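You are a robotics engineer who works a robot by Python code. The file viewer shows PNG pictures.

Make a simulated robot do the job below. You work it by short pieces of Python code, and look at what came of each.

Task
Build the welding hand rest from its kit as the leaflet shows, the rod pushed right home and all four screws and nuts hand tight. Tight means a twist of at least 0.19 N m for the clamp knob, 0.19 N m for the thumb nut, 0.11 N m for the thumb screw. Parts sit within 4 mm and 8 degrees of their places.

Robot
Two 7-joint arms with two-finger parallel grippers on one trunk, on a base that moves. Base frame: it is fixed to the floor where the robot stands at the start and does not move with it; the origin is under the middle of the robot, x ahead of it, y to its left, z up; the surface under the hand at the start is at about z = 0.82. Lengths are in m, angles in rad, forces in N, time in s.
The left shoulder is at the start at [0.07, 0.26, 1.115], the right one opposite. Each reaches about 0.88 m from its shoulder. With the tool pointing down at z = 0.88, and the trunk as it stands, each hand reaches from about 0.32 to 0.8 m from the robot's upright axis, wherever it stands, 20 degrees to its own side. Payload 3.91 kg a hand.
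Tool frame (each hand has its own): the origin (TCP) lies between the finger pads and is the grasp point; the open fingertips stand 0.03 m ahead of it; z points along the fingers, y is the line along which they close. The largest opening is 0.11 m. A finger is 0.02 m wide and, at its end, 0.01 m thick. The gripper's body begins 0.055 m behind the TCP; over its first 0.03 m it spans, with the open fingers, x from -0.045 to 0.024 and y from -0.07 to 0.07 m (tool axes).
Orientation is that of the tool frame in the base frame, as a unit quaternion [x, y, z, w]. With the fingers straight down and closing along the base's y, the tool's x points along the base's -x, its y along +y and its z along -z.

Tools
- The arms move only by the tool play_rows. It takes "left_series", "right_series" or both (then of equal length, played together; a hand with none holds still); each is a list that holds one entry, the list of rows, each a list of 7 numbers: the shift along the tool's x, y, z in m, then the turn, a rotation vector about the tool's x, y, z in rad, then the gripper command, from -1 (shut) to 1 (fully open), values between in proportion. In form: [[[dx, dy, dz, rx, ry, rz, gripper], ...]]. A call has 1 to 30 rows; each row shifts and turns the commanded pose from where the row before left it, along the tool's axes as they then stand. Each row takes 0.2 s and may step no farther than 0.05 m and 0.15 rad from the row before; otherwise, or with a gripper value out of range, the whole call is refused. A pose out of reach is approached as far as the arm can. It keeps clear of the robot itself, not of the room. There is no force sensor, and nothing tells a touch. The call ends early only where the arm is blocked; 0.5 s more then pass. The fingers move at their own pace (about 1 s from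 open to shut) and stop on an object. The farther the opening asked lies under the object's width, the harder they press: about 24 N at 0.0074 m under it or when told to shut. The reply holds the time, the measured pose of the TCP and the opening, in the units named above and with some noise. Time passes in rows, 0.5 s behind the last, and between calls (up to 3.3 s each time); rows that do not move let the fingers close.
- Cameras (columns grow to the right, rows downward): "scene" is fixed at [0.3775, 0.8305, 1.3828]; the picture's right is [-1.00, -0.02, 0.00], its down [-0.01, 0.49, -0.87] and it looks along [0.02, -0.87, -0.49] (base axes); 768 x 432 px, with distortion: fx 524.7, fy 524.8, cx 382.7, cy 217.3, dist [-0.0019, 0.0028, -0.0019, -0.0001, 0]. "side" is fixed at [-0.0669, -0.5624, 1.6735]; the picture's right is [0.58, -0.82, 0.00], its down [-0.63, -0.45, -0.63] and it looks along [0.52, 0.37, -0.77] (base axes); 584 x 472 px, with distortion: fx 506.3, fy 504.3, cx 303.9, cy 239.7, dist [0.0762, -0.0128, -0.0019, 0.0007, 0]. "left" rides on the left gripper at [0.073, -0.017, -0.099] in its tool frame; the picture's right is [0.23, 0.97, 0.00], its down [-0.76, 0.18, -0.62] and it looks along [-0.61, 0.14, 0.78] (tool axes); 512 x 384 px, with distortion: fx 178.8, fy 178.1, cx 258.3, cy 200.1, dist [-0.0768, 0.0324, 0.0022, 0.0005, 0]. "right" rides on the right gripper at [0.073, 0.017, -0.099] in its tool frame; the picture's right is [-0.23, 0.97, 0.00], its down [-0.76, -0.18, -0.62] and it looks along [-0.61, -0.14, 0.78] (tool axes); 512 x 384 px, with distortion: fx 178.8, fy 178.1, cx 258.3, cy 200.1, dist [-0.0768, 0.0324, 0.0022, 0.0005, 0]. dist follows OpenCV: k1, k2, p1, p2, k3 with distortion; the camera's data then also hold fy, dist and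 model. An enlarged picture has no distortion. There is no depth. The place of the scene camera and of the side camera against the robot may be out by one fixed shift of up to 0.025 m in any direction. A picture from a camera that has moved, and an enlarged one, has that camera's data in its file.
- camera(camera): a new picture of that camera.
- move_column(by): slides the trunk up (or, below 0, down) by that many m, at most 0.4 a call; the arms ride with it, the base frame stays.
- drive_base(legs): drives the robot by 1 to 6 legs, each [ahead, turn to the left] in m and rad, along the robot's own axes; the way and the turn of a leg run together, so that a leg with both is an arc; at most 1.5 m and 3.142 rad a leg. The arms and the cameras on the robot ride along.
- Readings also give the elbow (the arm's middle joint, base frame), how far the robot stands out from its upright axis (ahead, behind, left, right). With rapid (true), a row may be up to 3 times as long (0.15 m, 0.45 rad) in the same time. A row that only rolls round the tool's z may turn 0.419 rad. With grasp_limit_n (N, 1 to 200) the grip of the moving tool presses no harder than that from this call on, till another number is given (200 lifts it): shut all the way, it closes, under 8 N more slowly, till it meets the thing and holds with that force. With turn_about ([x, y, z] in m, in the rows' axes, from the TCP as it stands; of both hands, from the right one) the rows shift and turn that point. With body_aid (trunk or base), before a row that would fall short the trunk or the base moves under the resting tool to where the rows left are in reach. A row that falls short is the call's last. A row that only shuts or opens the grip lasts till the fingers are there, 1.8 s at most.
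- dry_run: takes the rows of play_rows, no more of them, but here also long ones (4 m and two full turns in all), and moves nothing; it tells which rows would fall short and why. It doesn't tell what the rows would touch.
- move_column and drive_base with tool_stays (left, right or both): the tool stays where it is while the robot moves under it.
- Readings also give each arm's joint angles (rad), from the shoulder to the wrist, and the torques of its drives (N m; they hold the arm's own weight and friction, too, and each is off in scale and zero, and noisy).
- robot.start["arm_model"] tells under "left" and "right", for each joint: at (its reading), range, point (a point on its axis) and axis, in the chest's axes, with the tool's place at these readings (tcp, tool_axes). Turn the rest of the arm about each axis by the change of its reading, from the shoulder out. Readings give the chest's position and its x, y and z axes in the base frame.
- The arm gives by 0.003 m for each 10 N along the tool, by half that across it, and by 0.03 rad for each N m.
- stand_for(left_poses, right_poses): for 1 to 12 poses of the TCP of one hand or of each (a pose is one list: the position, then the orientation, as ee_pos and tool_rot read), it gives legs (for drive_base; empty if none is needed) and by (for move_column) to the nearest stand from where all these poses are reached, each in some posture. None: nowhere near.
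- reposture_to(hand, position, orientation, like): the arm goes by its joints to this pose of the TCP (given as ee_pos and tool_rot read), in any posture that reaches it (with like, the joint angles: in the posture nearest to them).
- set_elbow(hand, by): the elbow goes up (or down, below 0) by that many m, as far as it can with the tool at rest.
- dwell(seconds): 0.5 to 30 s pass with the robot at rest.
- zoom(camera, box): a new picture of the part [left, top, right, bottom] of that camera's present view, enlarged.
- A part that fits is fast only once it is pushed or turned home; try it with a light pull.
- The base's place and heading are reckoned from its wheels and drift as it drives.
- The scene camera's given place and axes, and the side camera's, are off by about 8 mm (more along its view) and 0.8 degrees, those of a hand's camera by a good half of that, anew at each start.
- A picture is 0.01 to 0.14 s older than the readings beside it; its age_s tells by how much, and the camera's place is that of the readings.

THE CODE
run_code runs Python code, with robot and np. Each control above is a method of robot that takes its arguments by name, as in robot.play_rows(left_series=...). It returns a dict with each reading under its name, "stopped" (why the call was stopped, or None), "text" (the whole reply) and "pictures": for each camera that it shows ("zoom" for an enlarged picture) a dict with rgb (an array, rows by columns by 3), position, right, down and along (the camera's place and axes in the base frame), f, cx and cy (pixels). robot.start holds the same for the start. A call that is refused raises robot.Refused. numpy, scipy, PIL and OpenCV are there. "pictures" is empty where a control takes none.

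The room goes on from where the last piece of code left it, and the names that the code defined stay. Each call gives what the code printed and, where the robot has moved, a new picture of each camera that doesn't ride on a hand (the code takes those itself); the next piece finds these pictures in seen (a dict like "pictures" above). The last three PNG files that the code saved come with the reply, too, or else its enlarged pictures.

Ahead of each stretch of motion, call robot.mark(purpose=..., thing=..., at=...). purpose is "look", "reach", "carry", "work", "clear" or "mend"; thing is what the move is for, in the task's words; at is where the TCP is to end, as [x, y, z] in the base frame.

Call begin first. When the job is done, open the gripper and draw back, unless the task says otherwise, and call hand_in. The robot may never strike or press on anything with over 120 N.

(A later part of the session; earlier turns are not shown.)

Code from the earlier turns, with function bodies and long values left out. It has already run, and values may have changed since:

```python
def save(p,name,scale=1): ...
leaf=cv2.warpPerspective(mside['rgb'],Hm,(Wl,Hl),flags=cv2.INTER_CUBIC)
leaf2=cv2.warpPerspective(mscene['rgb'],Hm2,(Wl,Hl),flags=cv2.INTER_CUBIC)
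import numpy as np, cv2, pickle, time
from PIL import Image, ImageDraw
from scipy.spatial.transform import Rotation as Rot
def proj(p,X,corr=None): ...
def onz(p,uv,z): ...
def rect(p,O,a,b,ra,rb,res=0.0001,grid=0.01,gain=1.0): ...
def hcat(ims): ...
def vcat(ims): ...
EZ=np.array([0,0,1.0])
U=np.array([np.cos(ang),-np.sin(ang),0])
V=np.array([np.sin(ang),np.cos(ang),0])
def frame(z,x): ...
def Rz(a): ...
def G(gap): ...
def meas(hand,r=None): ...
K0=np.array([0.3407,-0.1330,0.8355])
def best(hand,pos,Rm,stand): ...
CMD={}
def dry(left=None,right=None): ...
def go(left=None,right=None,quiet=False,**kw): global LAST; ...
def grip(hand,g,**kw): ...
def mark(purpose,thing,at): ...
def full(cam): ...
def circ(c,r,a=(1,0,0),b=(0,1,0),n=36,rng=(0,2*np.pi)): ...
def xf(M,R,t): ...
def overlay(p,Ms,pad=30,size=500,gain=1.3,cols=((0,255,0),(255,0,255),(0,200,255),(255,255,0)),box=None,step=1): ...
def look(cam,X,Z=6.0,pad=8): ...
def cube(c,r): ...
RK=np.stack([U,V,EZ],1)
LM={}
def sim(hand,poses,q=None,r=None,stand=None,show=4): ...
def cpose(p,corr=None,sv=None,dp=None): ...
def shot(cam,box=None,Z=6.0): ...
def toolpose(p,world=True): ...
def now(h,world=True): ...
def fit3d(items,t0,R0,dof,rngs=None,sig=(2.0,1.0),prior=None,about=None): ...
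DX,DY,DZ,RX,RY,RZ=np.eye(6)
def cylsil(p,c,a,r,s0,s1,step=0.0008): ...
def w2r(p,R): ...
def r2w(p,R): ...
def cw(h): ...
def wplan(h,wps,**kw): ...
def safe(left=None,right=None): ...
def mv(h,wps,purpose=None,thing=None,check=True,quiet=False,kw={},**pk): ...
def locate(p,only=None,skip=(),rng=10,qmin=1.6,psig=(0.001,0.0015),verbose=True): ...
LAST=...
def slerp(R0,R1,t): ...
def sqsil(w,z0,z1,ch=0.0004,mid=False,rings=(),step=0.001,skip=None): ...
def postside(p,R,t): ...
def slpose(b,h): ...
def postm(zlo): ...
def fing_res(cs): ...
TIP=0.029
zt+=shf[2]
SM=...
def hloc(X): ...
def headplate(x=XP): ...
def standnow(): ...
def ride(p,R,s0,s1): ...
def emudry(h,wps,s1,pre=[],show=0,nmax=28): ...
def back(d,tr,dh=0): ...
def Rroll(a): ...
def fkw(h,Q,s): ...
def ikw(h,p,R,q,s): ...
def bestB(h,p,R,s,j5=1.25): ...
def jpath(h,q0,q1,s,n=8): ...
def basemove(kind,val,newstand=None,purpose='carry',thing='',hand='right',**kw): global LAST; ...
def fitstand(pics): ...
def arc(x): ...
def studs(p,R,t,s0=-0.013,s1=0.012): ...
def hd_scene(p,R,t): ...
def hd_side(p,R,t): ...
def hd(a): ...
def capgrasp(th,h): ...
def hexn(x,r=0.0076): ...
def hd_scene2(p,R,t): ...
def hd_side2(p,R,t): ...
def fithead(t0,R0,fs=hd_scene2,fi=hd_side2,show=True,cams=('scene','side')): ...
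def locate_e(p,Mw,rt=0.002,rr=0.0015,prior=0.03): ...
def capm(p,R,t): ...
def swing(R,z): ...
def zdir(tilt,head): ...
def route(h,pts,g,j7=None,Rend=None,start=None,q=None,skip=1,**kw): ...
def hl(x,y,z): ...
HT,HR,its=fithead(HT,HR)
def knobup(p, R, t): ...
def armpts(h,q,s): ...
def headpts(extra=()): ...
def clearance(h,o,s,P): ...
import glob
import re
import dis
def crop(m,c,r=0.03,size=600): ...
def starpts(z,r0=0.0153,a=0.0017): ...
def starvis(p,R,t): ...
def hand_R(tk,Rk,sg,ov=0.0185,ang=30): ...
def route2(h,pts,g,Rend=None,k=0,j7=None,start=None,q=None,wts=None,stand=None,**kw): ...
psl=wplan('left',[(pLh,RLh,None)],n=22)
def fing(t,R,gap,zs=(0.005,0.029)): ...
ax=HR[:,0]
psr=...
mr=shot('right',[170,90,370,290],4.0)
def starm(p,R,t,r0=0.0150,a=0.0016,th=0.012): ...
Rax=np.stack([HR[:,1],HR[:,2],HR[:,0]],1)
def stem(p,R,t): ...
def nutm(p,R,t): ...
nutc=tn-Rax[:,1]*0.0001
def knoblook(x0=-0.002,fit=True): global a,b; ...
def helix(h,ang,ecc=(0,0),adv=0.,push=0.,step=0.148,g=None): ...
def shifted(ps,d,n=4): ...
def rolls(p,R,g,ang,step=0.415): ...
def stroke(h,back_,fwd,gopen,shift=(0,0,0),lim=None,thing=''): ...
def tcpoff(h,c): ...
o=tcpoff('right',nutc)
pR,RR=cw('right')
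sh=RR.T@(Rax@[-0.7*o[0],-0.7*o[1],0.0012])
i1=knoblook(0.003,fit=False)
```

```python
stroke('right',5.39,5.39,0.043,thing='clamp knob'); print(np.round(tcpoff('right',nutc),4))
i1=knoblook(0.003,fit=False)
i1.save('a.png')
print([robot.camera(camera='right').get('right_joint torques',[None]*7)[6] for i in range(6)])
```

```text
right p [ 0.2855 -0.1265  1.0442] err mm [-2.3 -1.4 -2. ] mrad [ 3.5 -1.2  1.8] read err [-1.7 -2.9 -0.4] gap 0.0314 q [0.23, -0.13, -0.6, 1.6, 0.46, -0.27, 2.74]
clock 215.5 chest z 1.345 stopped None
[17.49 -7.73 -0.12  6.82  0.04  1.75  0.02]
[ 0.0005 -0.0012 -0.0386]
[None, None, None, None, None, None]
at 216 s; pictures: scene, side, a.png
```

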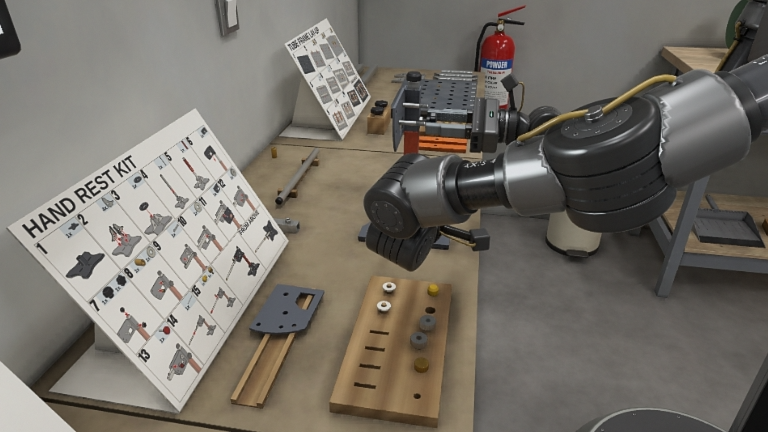

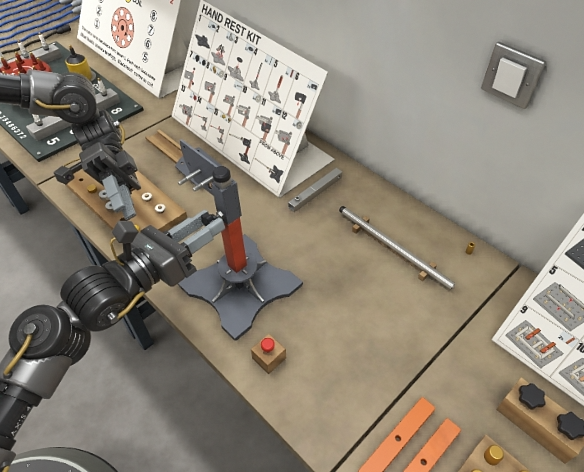

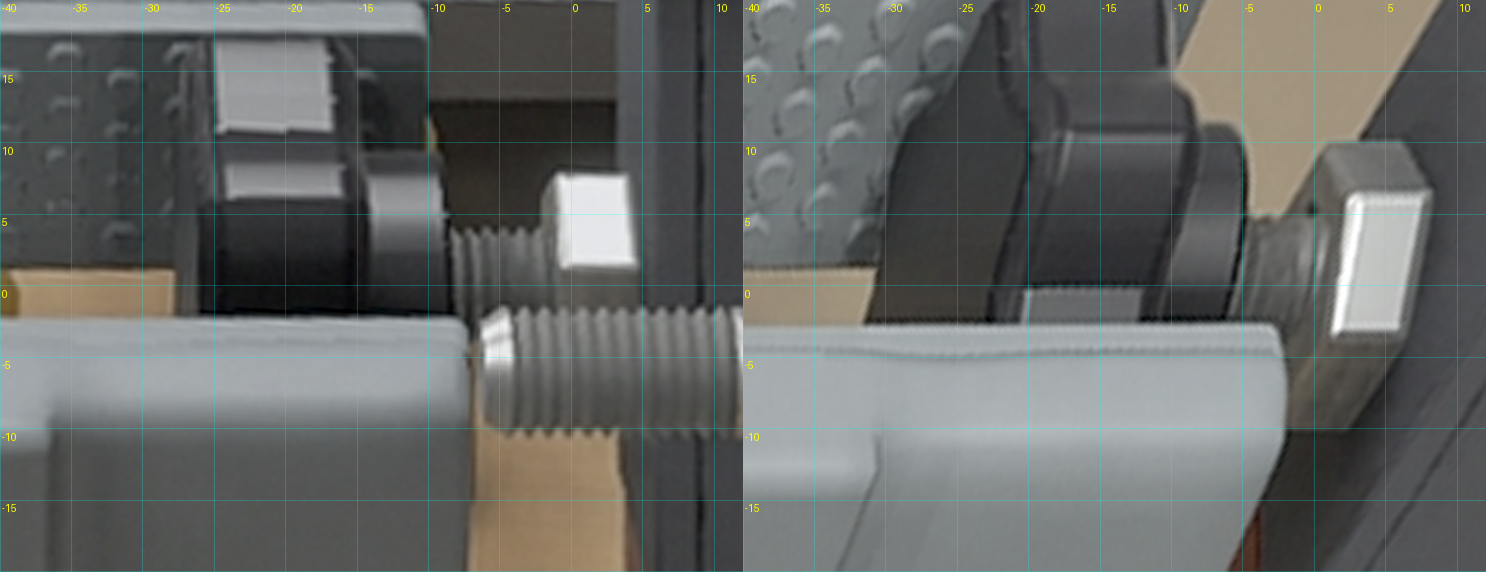

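```python
def phase(h='right',z=0.012):
    global mr
    mr=shot(h,[190,130,340,270],4.0); t,R=toolpose(mr); bestv=None
    f=lambda p,R,t: starm(p,R,t,0.0148,0.0016)
    sc=[]
    for an in np.arange(0,60,10):
        t1,R1,v,s=fit3d([(mr,f)],t+R@[0,0,z],R@Rz(np.radians(an)),[DX,DY,RZ],[0.002,0.0015,0.1]); d=R.T@R1; sc.append((s,np.degrees(np.arctan2(d[1,0],d[0,0]))%60,R.T@(t1-t),t1,R1))
    s,an,loc,t1,R1=max(sc,key=lambda x:x[0]); print('phase %.1f'%an,np.round(loc,4),round(s,2))
    return overlay(mr,f(mr,R1,t1),pad=40,size=500)
def torq(h,n=4,j=6):
    global LAST
    v=[LAST[h+'_joint torques'][j]]
    for i in range(n-1):
        LAST=robot.dwell(seconds=0.5); v.append(LAST[h+'_joint torques'][j])
    print('J7',np.round(v,2),'mean %.3f'%np.mean(v))
i0=phase()
stroke('right',5.39,4.15,0.043,shift=cw('right')[1].T@(Rax@[-0.0004,0.0005,0.0008]),thing='clamp knob'); print(np.round(tcpoff('right',nutc),4))
i2=phase(); print('no slip would add %.1f'%(np.degrees(5.39)%60))
i1=knoblook(0.003,fit=False)
vcat([i1,hcat([i0,i2])]).save('a.png')
```

```text
phase 24.5 [0.0003 0.0001 0.012 ] 0.96
right p [ 0.286  -0.1286  1.046 ] err mm [-2.5 -3.1 -0.7] mrad [-3.1  4.3 -3.7] read err [-3.1 -1.9 -0.1] gap 0.0313 q [0.3, -0.05, -0.74, 1.59, 0.6, -0.32, 1.59]
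clock 222.6 chest z 1.3446 stopped None
[19.26 -9.87  0.5   7.84 -0.35  2.25  0.4 ]
[-0.0003  0.0001 -0.0386]
phase 40.8 [0.0025 0.0001 0.012 ] 1.15
no slip would add 8.8
at 223 s; pictures: scene, side, a.png
```

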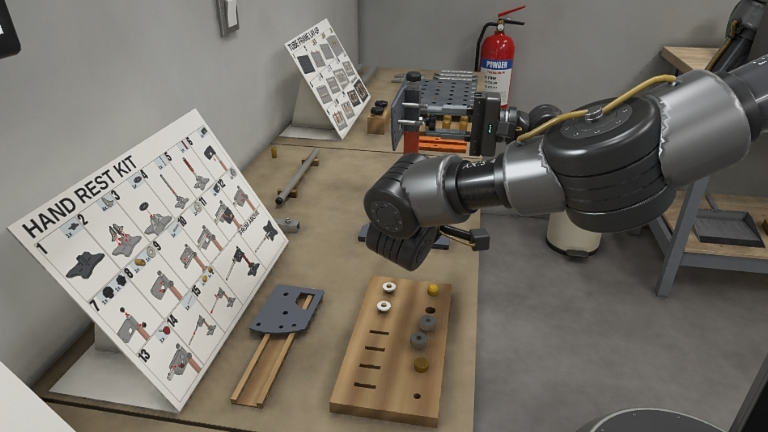

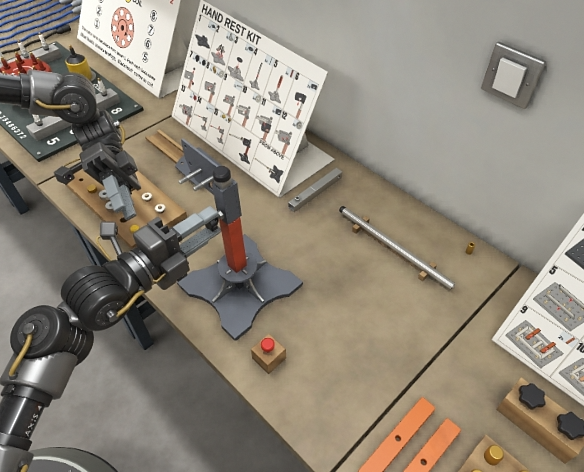

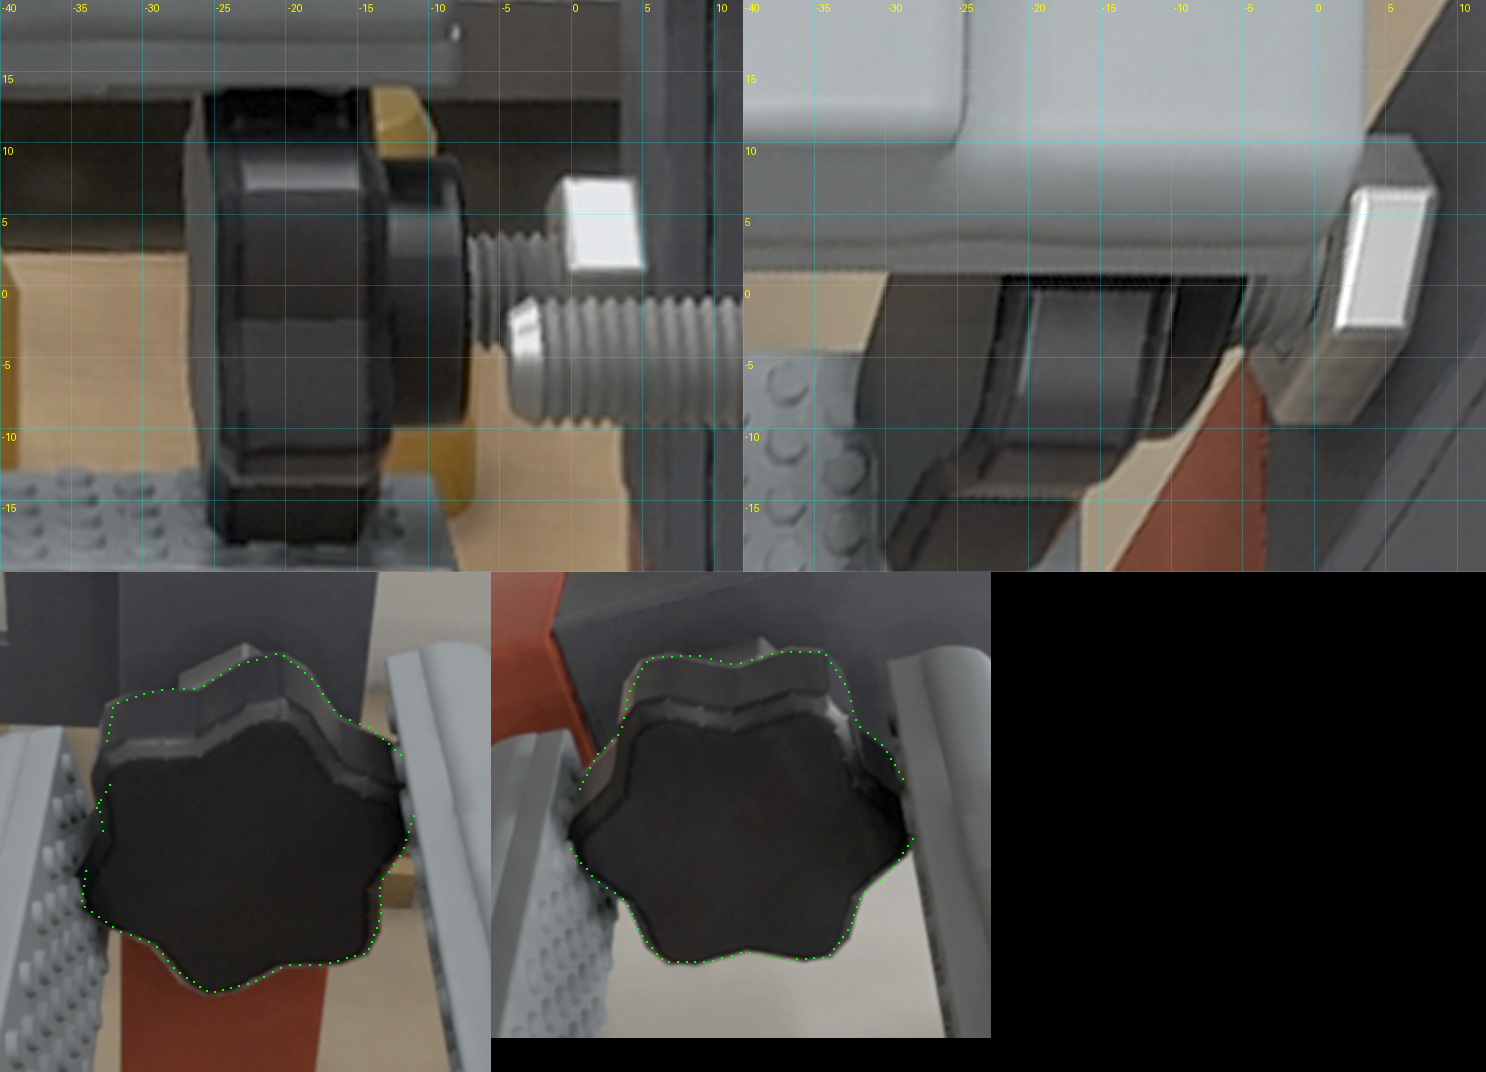

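```python
torq('right',3)
p,R,g=CMD['right']; mark('work','clamp knob',p)
go(right=[(p,R@Rz(0.07*i),-1.) for i in range(1,6)],grasp_limit_n=16)
torq('right',4)
i2=phase()
i2.save('a.png')
```

```text
J7 [0.4  0.24 0.31] mean 0.317
right p [ 0.2853 -0.1285  1.0456] err mm [-3.1 -2.9 -1.1] mrad [0.9 3.7 3.2] read err [-3.1 -1.7 -0.4] gap 0.0306 q [0.26, -0.09, -0.67, 1.6, 0.53, -0.3, 1.9]
clock 224.9 chest z 1.3446 stopped None
J7 [0.17 0.18 0.18 0.2 ] mean 0.182
phase 18.4 [0.001 0.    0.012] 1.14
at 226 s; pictures: scene, side, a.png
```

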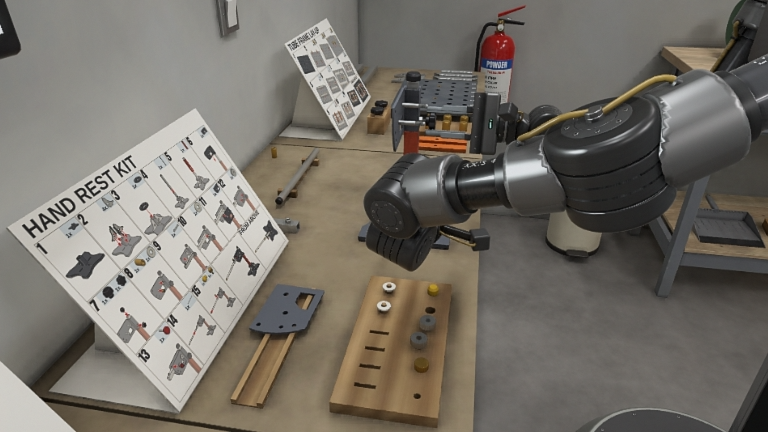

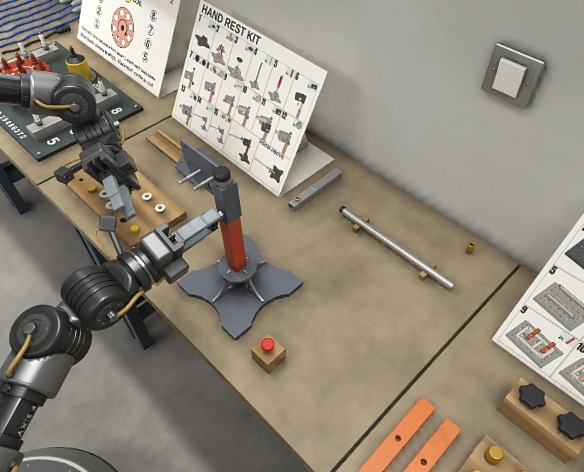

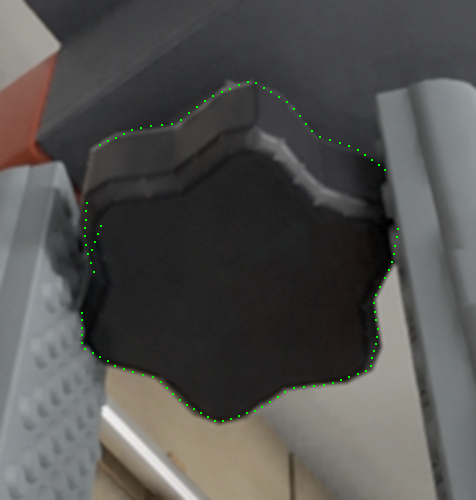

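```python
p,R,g=CMD['right']; mark('work','clamp knob',p)
go(right=[(p,R,-1.),(p,R,-1.)]+[(p,R@Rz(0.05*i),-1.) for i in range(1,4)],grasp_limit_n=200)
torq('right',4)
i2=phase()
i2.save('a.png')
```

```text
right p [ 0.2859 -0.1266  1.046 ] err mm [-2.6 -1.  -0.7] mrad [-12.5   3.1   1.6] read err [-3.1 -2.  -0.2] gap 0.03 q [0.24, -0.12, -0.63, 1.6, 0.5, -0.29, 2.01]
clock 227.8 chest z 1.3446 stopped None
J7 [0.48 0.48 0.47 0.4 ] mean 0.458
phase 14.3 [ 0.0002 -0.0001  0.012 ] 1.07
at 229 s; pictures: scene, side, a.png
```

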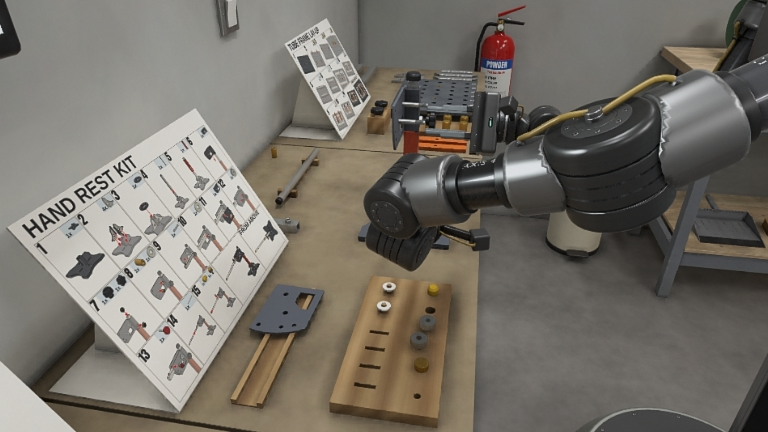

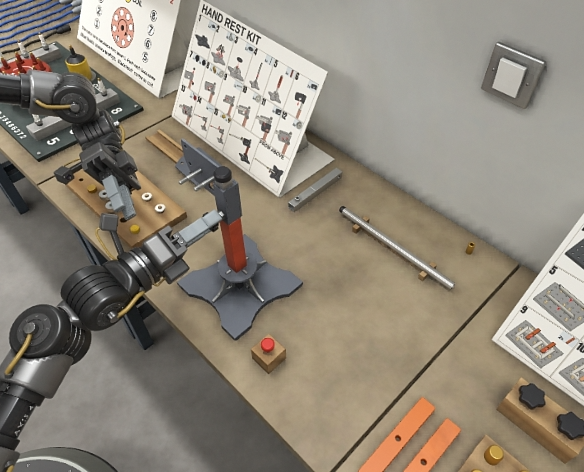

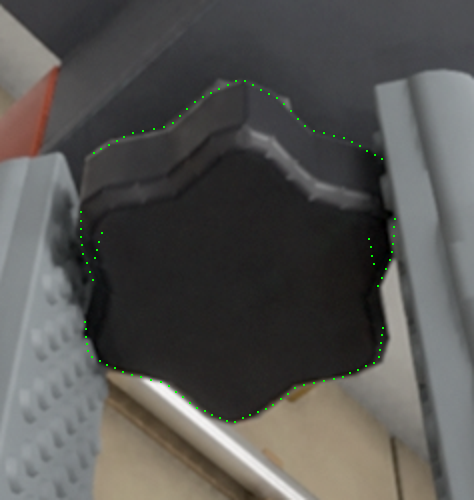

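```python
mark('clear','clamp knob',CMD['right'][0])
grip('right',G(0.046)); print(np.round(LAST['right_joint torques'],2))
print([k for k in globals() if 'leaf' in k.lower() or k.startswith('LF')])
print(sorted(glob.glob('*.png'))[:80])
ms=shot('scene',[0,100,300,420],6.0)
save(ms,'a.png')
```

```text
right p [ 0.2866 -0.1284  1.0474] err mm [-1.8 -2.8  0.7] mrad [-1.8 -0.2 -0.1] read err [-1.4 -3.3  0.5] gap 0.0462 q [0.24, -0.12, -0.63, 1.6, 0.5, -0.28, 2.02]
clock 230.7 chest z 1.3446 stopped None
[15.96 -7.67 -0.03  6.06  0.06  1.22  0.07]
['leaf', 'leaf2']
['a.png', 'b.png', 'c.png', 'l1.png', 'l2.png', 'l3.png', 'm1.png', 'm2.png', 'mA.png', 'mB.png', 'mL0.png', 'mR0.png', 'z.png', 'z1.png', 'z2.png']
at 231 s; pictures: scene, side
```

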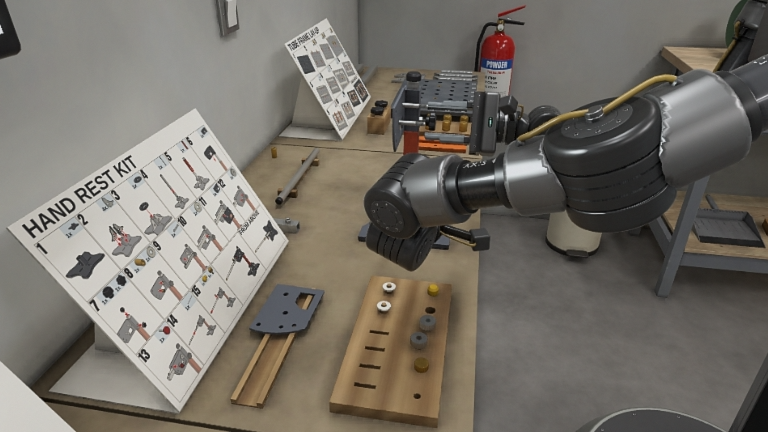

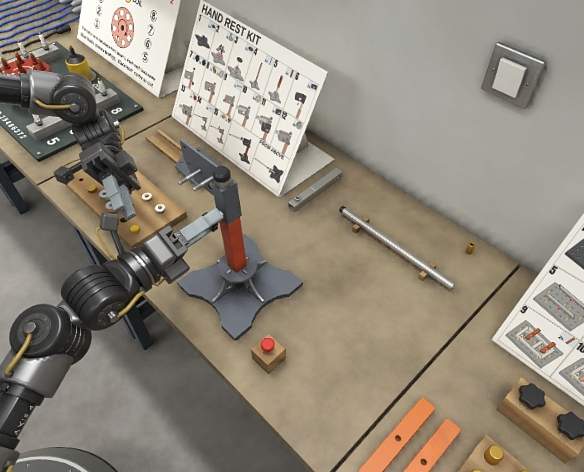

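```python
print(type(leaf),type(leaf2))
sc=full('scene')
q=np.float32([proj(ms,onz(sc,uv,1.0)) for uv in [(7,228),(197,109),(288,241),(179,410)]])
W,Hh_=1800,1380
M=cv2.getPerspectiveTransform(q,np.float32([[0,0],[W,0],[W,Hh_],[0,Hh_]]))
Image.fromarray(cv2.warpPerspective(ms['rgb'],M,(W,Hh_),flags=cv2.INTER_CUBIC)[520:]).save('a.png')
```

```text
<class 'numpy.ndarray'> <class 'numpy.ndarray'>
at 231 s; pictures: a.png
```

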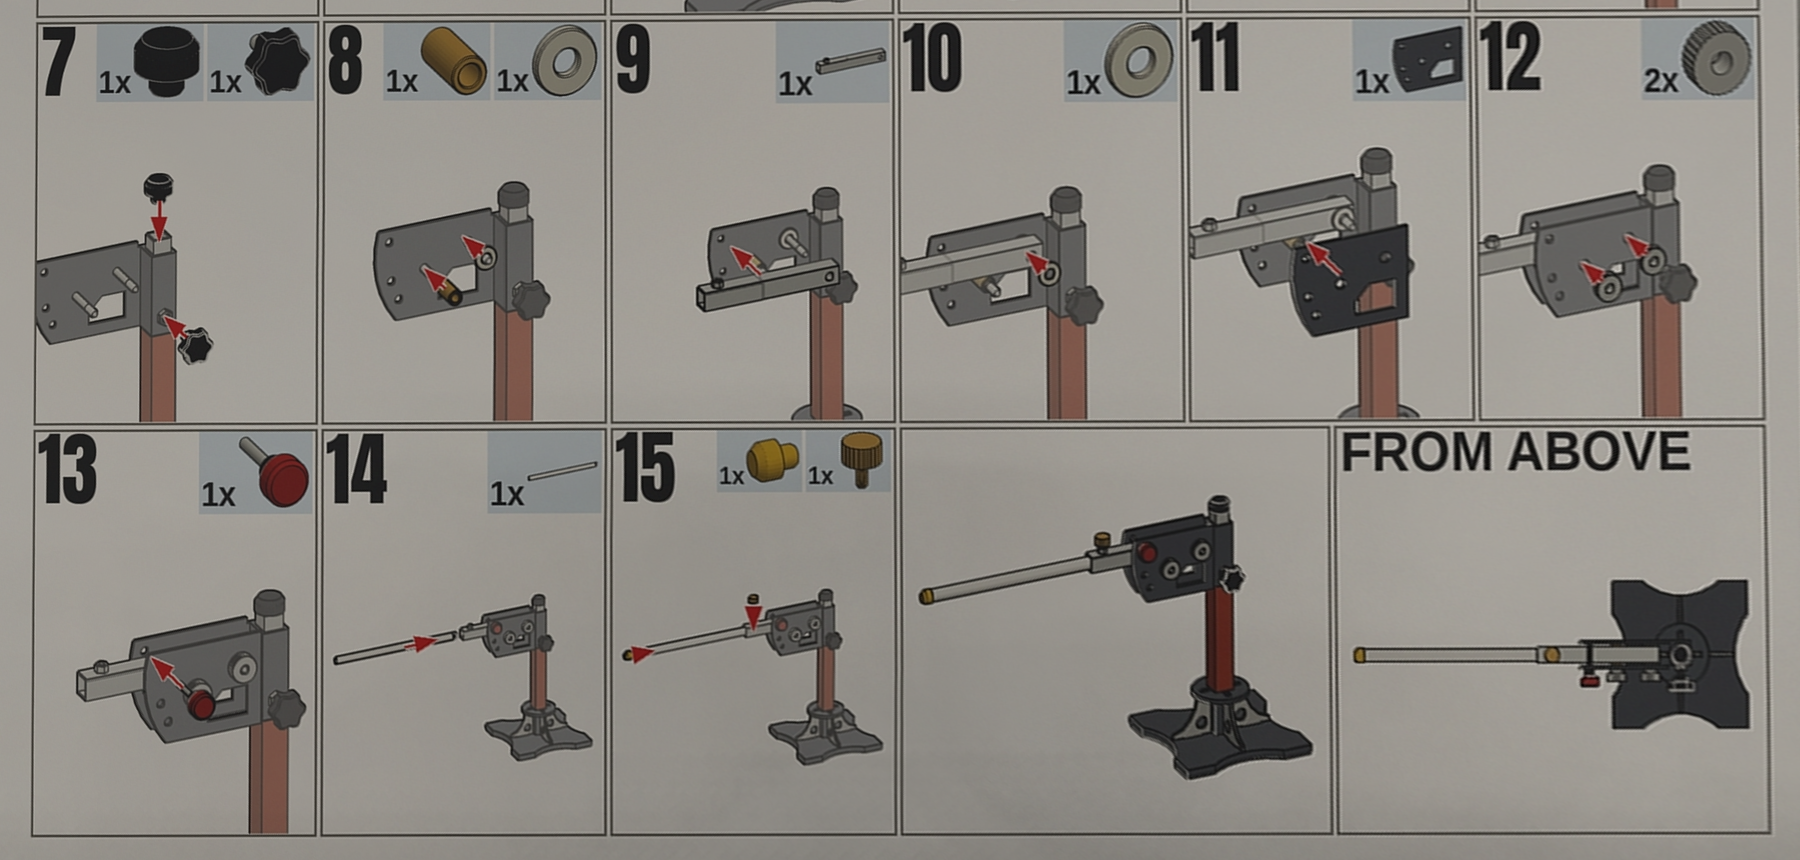

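```python
b0=np.array([0.687,-0.477,zt])
a=look('scene',cube(b0+EZ*0.013,0.025)); b=look('side',cube(b0+EZ*0.013,0.025))
def bushm(p,R,t,r=0.006,L=0.027):
    return np.concatenate([cylsil(p,t,R[:,2],r,0.001,L-0.001,0.0006),xf(circ([0,0,L],r-0.0003),R,t)])
tb,_,v,s=fit3d([(a,bushm),(b,bushm)],b0,RK,[DX,DY,DZ],[0.008,0.008,0.003]); print(tb,v,s,RK.T@(tb-K0))
HT,HR,its=fithead(HT,HR)
hcat([overlay(a,bushm(a,RK,tb),pad=40,size=600),overlay(b,bushm(b,RK,tb),pad=40,size=600)]).save('a.png')
```

```text
[ 0.6898 -0.478   0.8194] [ 0.0029 -0.0005 -0.0002] 0.7483180429789499 [ 0.4014 -0.2796 -0.0122]
head [ -0.16   0.97 195.99] [-8.1  1.3  0.2] 0.98
at 231 s; pictures: a.png
```

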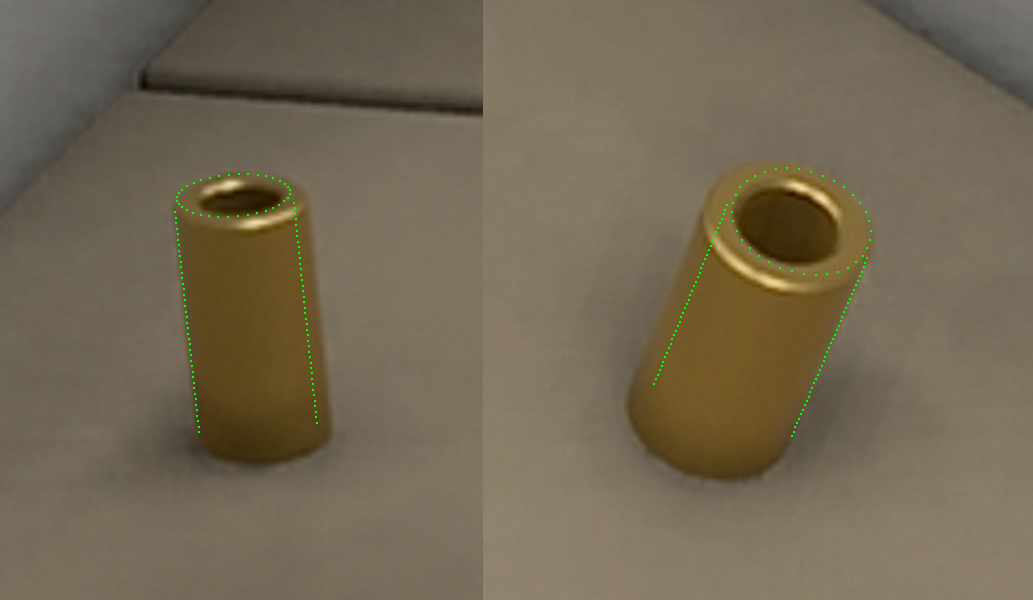

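```python
def bushm(p,R,t,r=0.0069,L=0.0265):
    c=R.T@(cpose(p)[1]-t); an=np.arctan2(c[1],c[0])
    return np.concatenate([cylsil(p,t,R[:,2],r,0.001,L-0.001,0.0006),xf(circ([0,0,L-0.0004],r-0.0002,n=18,rng=(an+1.6,an+4.7)),R,t),xf(circ([0,0,0.0004],r-0.0002,n=18,rng=(an-1.5,an+1.5)),R,t)])
for L in(0.0255,0.026,0.0265,0.027):
    f=lambda p,R,t: bushm(p,R,t,0.0069,L)
    tb,_,v,s=fit3d([(a,f),(b,f)],np.array([0.689,-0.477,zt]),RK,[DX,DY,DZ],[0.003,0.003,0.002]); print(L,tb,round(s,3))
tb,_,v,s=fit3d([(a,bushm),(b,bushm)],np.array([0.689,-0.477,zt]),RK,[DX,DY,DZ],[0.003,0.003,0.002])
hcat([overlay(a,bushm(a,RK,tb),pad=40,size=500),overlay(b,bushm(b,RK,tb),pad=40,size=500)]).save('a.png')
s0=standnow(); print(s0)
for tilt in(20,30,40):
  for d in(0.22,0.26,0.30,0.34):
    for tr in(0.15,0.23):
        z=zdir(tilt,-15); c=tb+EZ*0.017; p=c-z*0.019
        bb=best('right',p,frame(z,-U),back(-d,tr)); print(tilt,d,tr,None if bb is None or bb[1] is None else (round(bb[0],2),np.round(bb[1],2).tolist()))
```

```text
0.0255 [ 0.6889 -0.4772  0.8194] 0.954
0.026 [ 0.6889 -0.4772  0.8192] 0.954
0.0265 [ 0.6889 -0.4772  0.819 ] 0.942
0.027 [ 0.6889 -0.4772  0.8194] 0.942
[-0.3046  0.0928 -0.3266  0.2309]
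20 0.22 0.15 None
20 0.22 0.23 None
20 0.26 0.15 None
20 0.26 0.23 None
20 0.3 0.15 None
20 0.3 0.23 None
20 0.34 0.15 (np.float64(0.4), [1.03, -0.0, -0.12, 0.43, -0.21, -1.11, 0.12])
20 0.34 0.23 None
30 0.22 0.15 None
30 0.22 0.23 None
30 0.26 0.15 None
30 0.26 0.23 None
30 0.3 0.15 None
30 0.3 0.23 None
30 0.34 0.15 (np.float64(0.59), [1.34, 0.19, -1.87, 0.62, -0.71, -0.09, 1.91])
30 0.34 0.23 None
40 0.22 0.15 None
40 0.22 0.23 None
40 0.26 0.15 None
40 0.26 0.23 None
40 0.3 0.15 (np.float64(0.5), [0.98, 0.11, -0.53, 0.54, -0.35, -0.68, 0.55])
40 0.3 0.23 None
40 0.34 0.15 (np.float64(0.75), [1.14, 0.35, -1.41, 0.88, -0.58, -0.49, 1.55])
40 0.34 0.23 (np.float64(0.51), [0.86, 0.13, -0.66, 0.55, -0.28, -0.55, 0.63])
at 231 s; pictures: a.png
```

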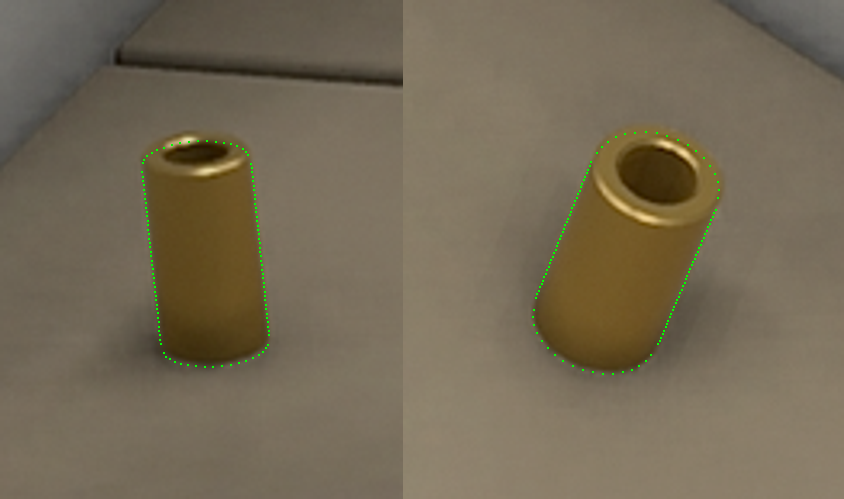

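```python
print(LAST['stands out'],LAST['robot x, y, heading'])
fm=lambda bb: None if bb is None or bb[1] is None else (round(float(bb[0]),2),np.round(bb[1],2).tolist())
for d in(0.28,0.30,0.32,0.34):
    for tr in(0.17,0.23):
        z=zdir(45,-15); c=tb+EZ*0.017; p=c-z*0.021
        print(d,tr,'R',fm(best('right',p,frame(z,-U),back(-d,tr))),'L',fm(best('left',SM['wash1']+EZ*0.02,frame(-EZ,-U),back(-d,tr))))
print('put bush',fm(best('right',hl(-0.003,0.0852,0.0435)-zdir(45,-9.5)*0.021,frame(zdir(45,-9.5),U),s0)))
print('put washer',fm(best('left',hl(-0.02,0.0403,0.06),frame(U,EZ),s0)),fm(best('left',hl(-0.06,0.0403,0.06),frame(U,EZ),s0)))
print('washer at B',fm(best('left',SM['wash1']+EZ*0.02,frame(-EZ,-U),s0)))
print(robot.stand_for(right_poses=[list(w2r(p,None)[0])+list(Rot.from_matrix(frame(z,-U)).as_quat())])['text'])
```

```text
[0.665, 0.284, 0.487, 0.323] [-0.3073, 0.0915, -0.322]
0.28 0.17 R None L (0.3, [1.46, 0.64, -2.08, 2.21, -1.14, -0.41, -3.04])
0.28 0.23 R None L (0.44, [1.33, 0.62, -2.12, 2.06, -1.02, -0.48, 3.09])
0.3 0.17 R (0.53, [0.94, 0.15, -0.7, 0.57, -0.29, -0.54, 0.67]) L (0.24, [1.43, 0.64, -2.06, 2.27, -1.18, -0.45, -2.98])
0.3 0.23 R None L (0.35, [1.36, 0.59, -2.22, 2.12, -0.97, -0.52, -3.14])
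0.32 0.17 R (0.7, [1.1, 0.3, -1.42, 0.76, -0.4, -0.43, 1.43]) L (0.18, [1.58, 0.52, -2.37, 2.33, -0.93, -0.51, -2.92])
0.32 0.23 R (0.36, [0.84, -0.04, -0.01, 0.4, -0.01, -0.45, -0.16]) L (0.35, [1.24, 0.65, -2.06, 2.17, -1.12, -0.59, -3.11])
0.34 0.17 R (0.77, [1.09, 0.37, -1.46, 0.92, -0.4, -0.51, 1.5]) L (0.12, [1.39, 0.62, -2.09, 2.39, -1.23, -0.55, -2.84])
0.34 0.23 R (0.62, [0.87, 0.22, -0.99, 0.65, -0.24, -0.47, 0.93]) L (0.3, [1.21, 0.65, -2.05, 2.22, -1.15, -0.64, -3.06])
put bush (0.32, [1.46, -0.08, -1.58, 1.28, -1.15, -0.82, -0.56])
put washer (0.29, [1.44, 0.02, -2.2, 1.52, -0.11, -1.71, -0.82]) (0.23, [0.44, -0.17, -1.0, 1.51, 1.22, -0.38, 2.95])
washer at B (0.42, [0.82, 0.1, -0.02, 0.7, -1.04, -1.47, 1.14])
legs: [[0.45, 0.0]]
by: -0.1
at 231 s; pictures: scene, side
```

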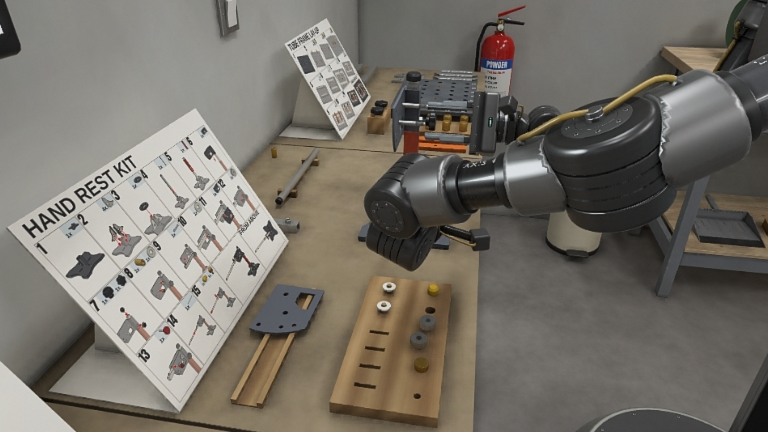

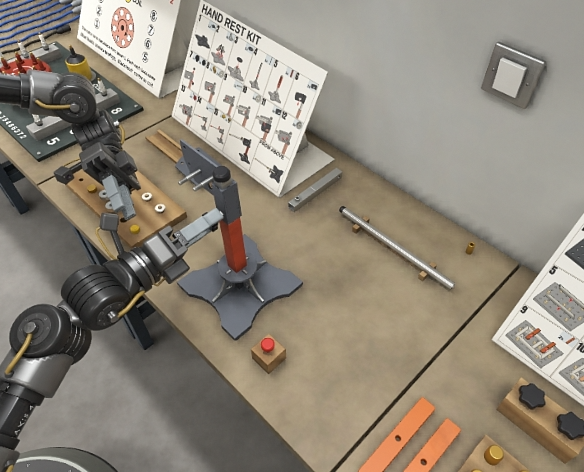

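```python
s0=standnow(); D=0.335; sF=back(-D,s0[3]); fw=np.array([np.cos(s0[2]),np.sin(s0[2]),0])
zb=zdir(45,-15); Rb=frame(zb,-U); cb=tb+EZ*0.0175; pb=cb-zb*0.021
preR=pb-zb*0.05+EZ*0.05
Rw=frame(-EZ,V); pw=SM['wash1']+EZ*(TIP-0.007)
preL=pw+EZ*0.07+U*0.03
pR,RR=cw('right'); pL,RL=cw('left')
psr=route2('right',[(pR-ax*0.05,RR[:,2],0.02),(np.array([0.235,-0.25,1.02]),zdir(68,-12),0.05),(preR-fw*D,zb,0)],G(0.034),Rend=Rb,wts=[0.001,1,1])
psl=route2('left',[(preL-fw*D,-EZ,0)],G(0.036),Rend=Rw)
o_r=sim('right',psr,show=5); print(len(psr),clearance('right',o_r,s0,headpts()).min())
o_l=sim('left',psl,show=5); print(len(psl),clearance('left',o_l,s0,headpts()).min())
try: safe(left=psl,right=psr); print('ok')
except Exception as e: print(e)
for h,ps,o,pp,RR_ in(('right',psr,o_r,pb,Rb),('left',psl,o_l,pw,Rw)):
    p2=wplan(h,[(pp-fw*D,RR_,None)],start=ps[-1]); o2=sim(h,p2,q=o[-1][:7],show=0); print(h,np.round(o2[-1],2),dry(**{h:ps[2::3]+[ps[-1]]+p2}))
    print([clearance(h,o[-1:],back(-x,s0[3]),headpts()).min() for x in(0,0.1,0.2,0.335)],clearance(h,o2,sF,headpts()).min())
```

```text
Traceback (most recent call last):
  File "code134", line 7, in <module>
    psr=route2('right',[(pR-ax*0.05,RR[:,2],0.02),(np.array([0.235,-0.25,1.02]),zdir(68,-12),0.05),(preR-fw*D,zb,0)],G(0.034),Rend=Rb,wts=[0.001,1,1])
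  File "code90", line 5, in swing
    return R if s<1e-9 else Rax(a,np.arctan2(s,R[:,2]@z))@R
                            ~~~^^^^^^^^^^^^^^^^^^^^^^^^^^
TypeError: 'numpy.ndarray' object is not callable
at 231 s; pictures: none, as the robot has not moved
```

```python
RAX=Rax.copy()
alltxt=''.join(open(f).read() for f in glob.glob('lib*.py'))
print(re.findall(r'def Rax.*',alltxt)); 
def Rax(a,th): a=np.asarray(a,float); return Rot.from_rotvec(a/np.linalg.norm(a)*th).as_matrix()
print([n for n in re.findall(r'^def (\w+)',alltxt,re.M) if not callable(globals().get(n))])
import types
# names that helper functions call but that are no longer callable
bad=set()
for n,fn in list(globals().items()):
    if isinstance(fn,types.FunctionType):
        ins=list(dis.get_instructions(fn))
        for i,x in enumerate(ins):
            if x.opname=='LOAD_GLOBAL' and ('NULL' in str(x.argrepr)) and x.argval in globals() and not callable(globals()[x.argval]) and not isinstance(globals()[x.argval],types.ModuleType): bad.add((n,x.argval))
print(bad)
def tcpoff(h,c):
    t,R=now(h); p2=r2w(*meas(h,LAST))[0]; return RAX.T@((t+p2)/2-c)
psr=route2('right',[(pR-ax*0.05,RR[:,2],0.02),(np.array([0.235,-0.25,1.02]),zdir(68,-12),0.05),(preR-fw*D,zb,0)],G(0.034),Rend=Rb,wts=[0.001,1,1])
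psl=route2('left',[(preL-fw*D,-EZ,0)],G(0.036),Rend=Rw)
o_r=sim('right',psr,show=5); print(len(psr),clearance('right',o_r,s0,headpts()).min())
o_l=sim('left',psl,show=5); print(len(psl),clearance('left',o_l,s0,headpts()).min())
try: safe(left=psl,right=psr); print('ok')
except Exception as e: print(e)
for h,ps,o,pp,RR_ in(('right',psr,o_r,pb,Rb),('left',psl,o_l,pw,Rw)):
    p2=wplan(h,[(pp-fw*D,RR_,None)],start=ps[-1]); o2=sim(h,p2,q=o[-1][:7],show=0); print(h,np.round(o2[-1],2),dry(**{h:ps[2::3]+[ps[-1]]+p2}))
    print([clearance(h,o[-1:],back(-x,s0[3]),headpts()).min() for x in(0,0.1,0.2,0.335)],clearance(h,o2,sF,headpts()).min())
print(np.round([p[2] for p in psr[:6]],2),G(0.046))
```

```text
['def Rax(ax,a): return Rot.from_rotvec(np.asarray(ax,float)/np.linalg.norm(ax)*a).as_matrix()']
[]
set()
[[ 0.19  0.05 -0.67  1.82  0.5  -0.53  1.72  0.   -0.23 -0.21  0.98]
 [ 0.31  0.26 -0.7   1.86  0.44 -0.85  1.35  0.   -0.22 -0.29  1.  ]
 [ 0.51  0.4  -0.67  1.63 -0.13 -0.91  1.32  0.   -0.18 -0.36  1.05]
 [ 0.76  0.4  -0.79  1.24 -0.43 -0.83  1.06  0.   -0.11 -0.38  1.1 ]
 [ 0.8   0.39 -0.82  1.18 -0.44 -0.81  1.02  0.   -0.1  -0.38  1.11]]
22 95.0
[[ 1.12  0.71 -1.45  1.34 -1.05  0.74  1.32  0.    0.18  0.44  1.21]
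 [ 1.21  0.83 -1.56  1.91 -1.17  0.1   1.4   0.    0.17  0.48  1.25]
 [ 1.25  0.72 -1.73  2.3  -1.43 -0.42  1.72  0.    0.19  0.44  1.24]
 [ 1.25  0.71 -1.75  2.31 -1.45 -0.44  1.75  0.    0.19  0.44  1.24]]
16 108.0
ok
right [ 0.88  0.18 -0.93  0.58 -0.23 -0.44  0.86  0.   -0.05 -0.31  1.12] every row is in reach
[np.float64(125.0), np.float64(147.0), np.float64(190.0), np.float64(266.0)] 209.0
left [ 1.06  0.7  -1.8   2.19 -1.34 -0.64  1.62  0.    0.17  0.44  1.19] every row is in reach
[np.float64(290.0), np.float64(205.0), np.float64(135.0), np.float64(74.0)] 74.0
[-0.16 -0.16 -0.18 -0.19 -0.21 -0.23] -0.1636363636363637
at 231 s; pictures: scene, side
```

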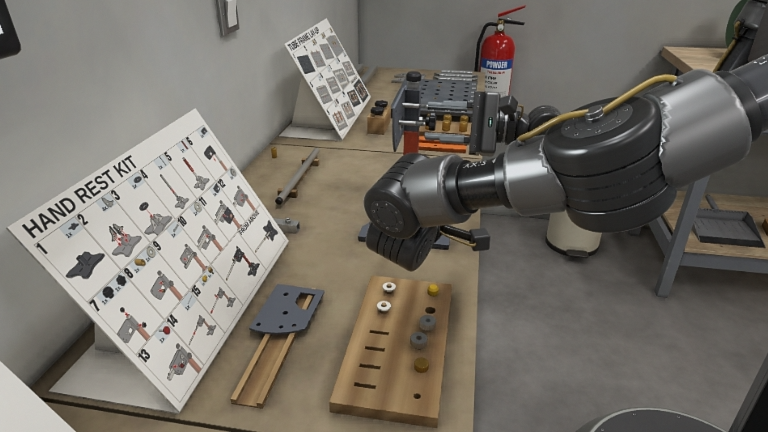

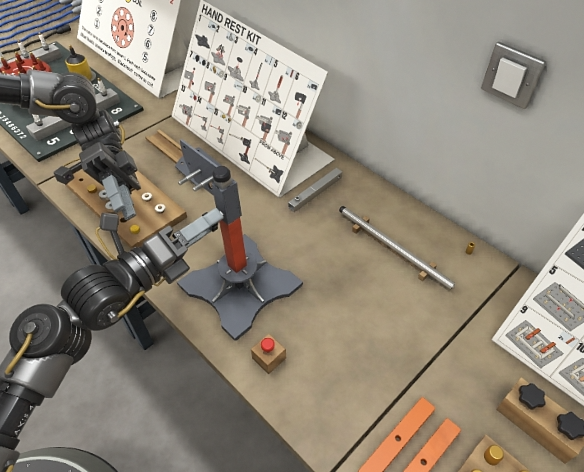

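```python
preL=pw+EZ*0.065+U*0.04; RpreL=swing(Rw,zdir(10,-19))
psl=route2('left',[(preL-fw*D,RpreL[:,2],0)],G(0.036),Rend=RpreL,n=20)
safe(left=psl,right=psr)
mark('reach','brass bush',preR)
r=go(left=psl,right=psr)
assert not r['stopped']
basemove('drive',[[D,0]],newstand=5,purpose='reach',thing='brass bush',hand='right')
print(LAST['text'][:300])
mL=shot('left',[60,0,420,260],3.0)
locate(mL,skip=[n for n in LM if n.startswith('bd') or n.startswith('slot') or n.startswith('bc')],rng=20,psig=(.005,.005))
mr=shot('right',[130,60,390,260],3.0)
hcat([overlay(mr,bushm(mr,RK,tb),pad=150,size=600),Image.fromarray(mL['rgb']).resize((900,650))]).save('a.png')
```

```text
left p [0.1073 0.2244 0.9381] err mm [ 1.2  0.  -0.2] mrad [-6.5  4.9  2.4] read err [0.7 0.4 0.1] gap 0.0363 q [1.34, 0.7, -1.95, 2.36, -1.31, -0.67, 1.79]
right p [ 0.3219 -0.3594  0.936 ] err mm [-2.5 -0.6 -0.8] mrad [ 4.8 -3.9  3. ] read err [-2.4 -1.5  1. ] gap 0.0342 q [0.8, 0.4, -0.82, 1.19, -0.45, -0.8, 1.03]
clock 235.6 chest z 1.3432 stopped None
drive None [ 0.0124 -0.0143 -0.3285  0.2296]
left p [0.4231 0.118  0.9389] err mm [0.2 0.6 0.6] mrad [ 1.6  1.3 -1.2] read err [-0.1  0.8 -0. ] gap 0.0363 q [1.34, 0.68, -1.96, 2.36, -1.32, -0.68, 1.81]
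right p [ 0.6372 -0.4685  0.9357] err mm [-3.  -2.3 -1. ] mrad [-3.8 -3.1  0.3] read err [-1.1 -2.5 -1.8] gap 0.0342 q [0.8, 0.4, -0.83, 1.18, -0.44, -0.81, 1.02]
clock 238.2 chest z 1.3433 stopped None
clock: 238.2
left_ee_pos: [0.4228, 0.1182, 0.9383]
left_tool_rot: [0.762, 0.642, 0.044, 0.074]
left_finger_gap: 0.0363
left_joint angles: [1.342, 0.684, -1.958, 2.361, -1.325, -0.675, 1.813]
left_joint torques: [16.01, 0.65, 5.14, 2.64, -0.17, 0.02, 0.02]
left_elbow: [0.5154, 0.3173, 1.2631]
right_e
locate dp [ 0.2 -0.4 -0.1 -0.3  1.3 -0.2] {'cv_p': 0.2, 'cv_s': 0.1, 'cv_1': 0.3, 'cv_2': 0.4, 'cv_3': 0.3, 'cwin': 0.1, 'wash1': 0.4, 'wash2': 0.7}
at 238 s; pictures: scene, side, a.png
```

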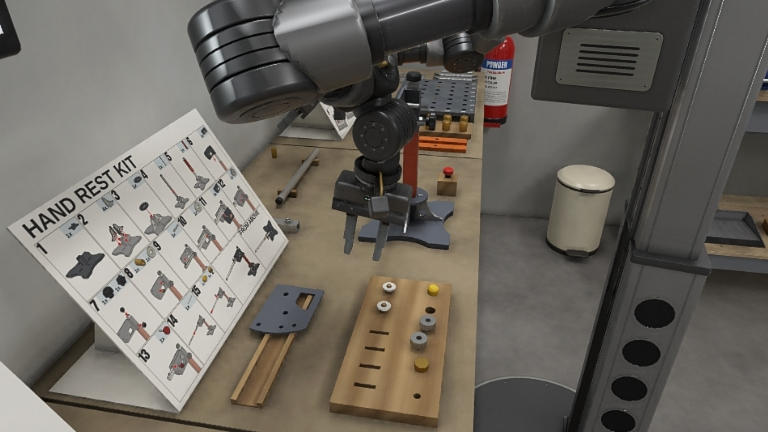

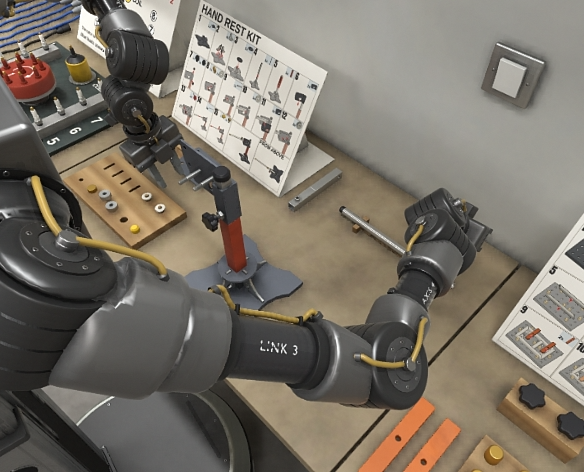

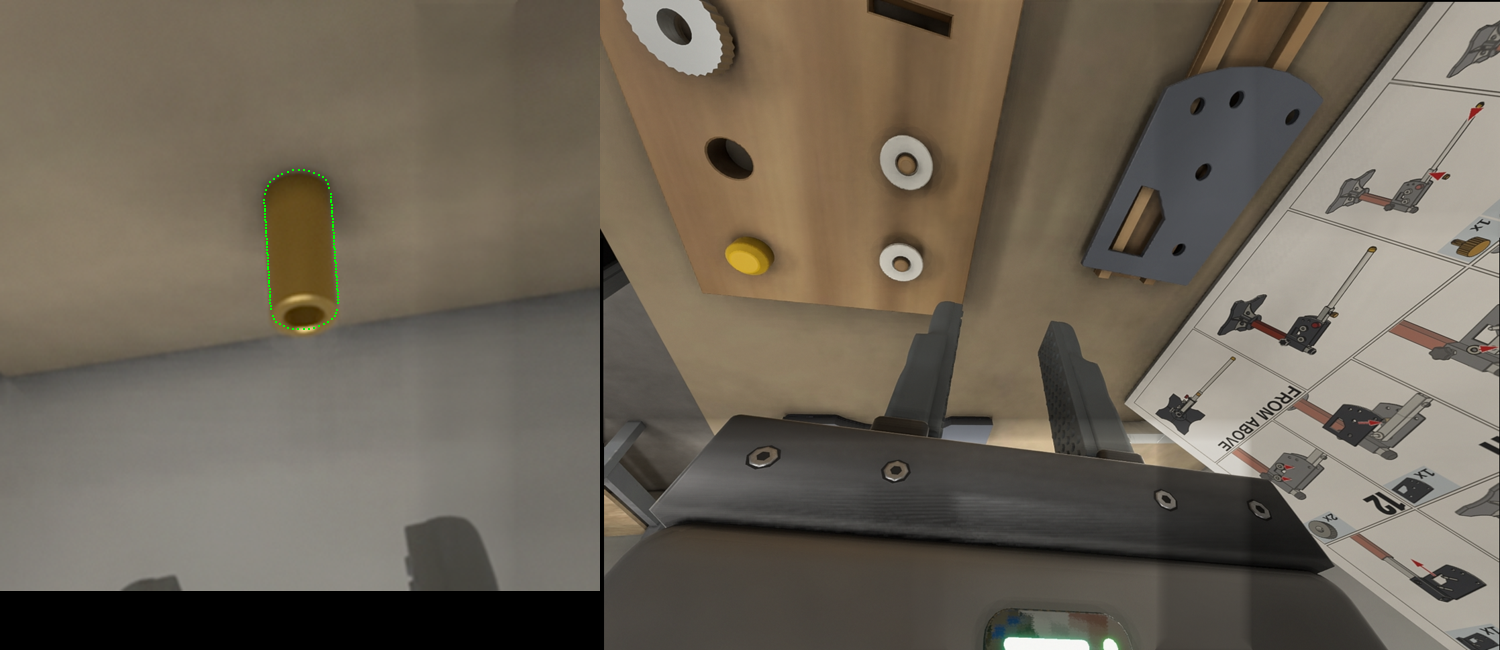

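```python
fitstand([mL])
eR=np.array([0.002,0.0022,0.001])
psr=wplan('right',[(pb+eR-zb*0.03+EZ*0.005,Rb,None,0.02),(pb+eR,Rb,G(0.03))],vmax=0.03,acc=0.012)
psl=wplan('left',[(pw+EZ*0.025,Rw,None,0.015),(pw,Rw,G(0.034))],vmax=0.03,acc=0.012)
safe(left=psl,right=psr); mark('reach','brass bush',pb); go(left=psl,right=psr)
mr=shot('right',[180,120,340,270],4.0); ml=shot('left',[180,120,340,270],4.0)
def washm(p,R,t): return xf(np.concatenate([circ([0,0,0],0.0108),circ([0,0,0],0.0046,n=20)]),R,t)
tr_,Rr_=toolpose(mr); tl,Rl_=toolpose(ml)
t1,_,v,s=fit3d([(mr,bushm)],tb,RK,[DX,DY],[0.003,0.003]); print('bush grip pt in right',np.round(Rr_.T@(t1+EZ*0.0175-tr_),4),v,s)
t2,_,v,s=fit3d([(ml,washm)],SM['wash1'],RK,[DX,DY],[0.003,0.003]); print('washer top in left',np.round(Rl_.T@(t2-tl),4),v,s)
a=look('scene',cube(SM['wash1'],0.03)); a2=look('scene',cube(tb+EZ*0.015,0.03))
vcat([hcat([overlay(mr,bushm(mr,RK,t1),pad=100,size=550),overlay(ml,washm(ml,RK,t2),pad=100,size=550)]),hcat([rect(a2,tb,-U,EZ,(-0.03,0.036),(-0.01,0.045),res=0.00012),rect(a,SM['wash1'],-U,EZ,(-0.033,0.033),(-0.025,0.03),res=0.00012)])]).save('a.png')
```

```text
stand 5 [-1.9422  1.0578  1.8798] [-0. -0.  0.]
left p [0.3828 0.1243 0.8757] err mm [-0.8  0.9  2.4] mrad [ 3.1  3.6 -1.2] read err [-0.5  1.7  0.5] gap 0.0346 q [1.23, 0.65, -2.04, 2.2, -1.15, -0.61, 1.64]
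right p [ 0.6738 -0.4752  0.8512] err mm [-3.8 -1.8 -1.2] mrad [-1.1 -1.1  0.6] read err [-2.2 -2.  -0.7] gap 0.0301 q [0.88, 0.18, -0.92, 0.56, -0.23, -0.43, 0.85]
clock 239.9 chest z 1.3452 stopped None
bush grip pt in right [-0.0014 -0.      0.0222] [0.     0.0001] 0.9240812225946148
washer top in left [-0.0008  0.0008  0.0244] [-0.0003 -0.    ] 1.0471498541884496
at 240 s; pictures: scene, side, a.png
```

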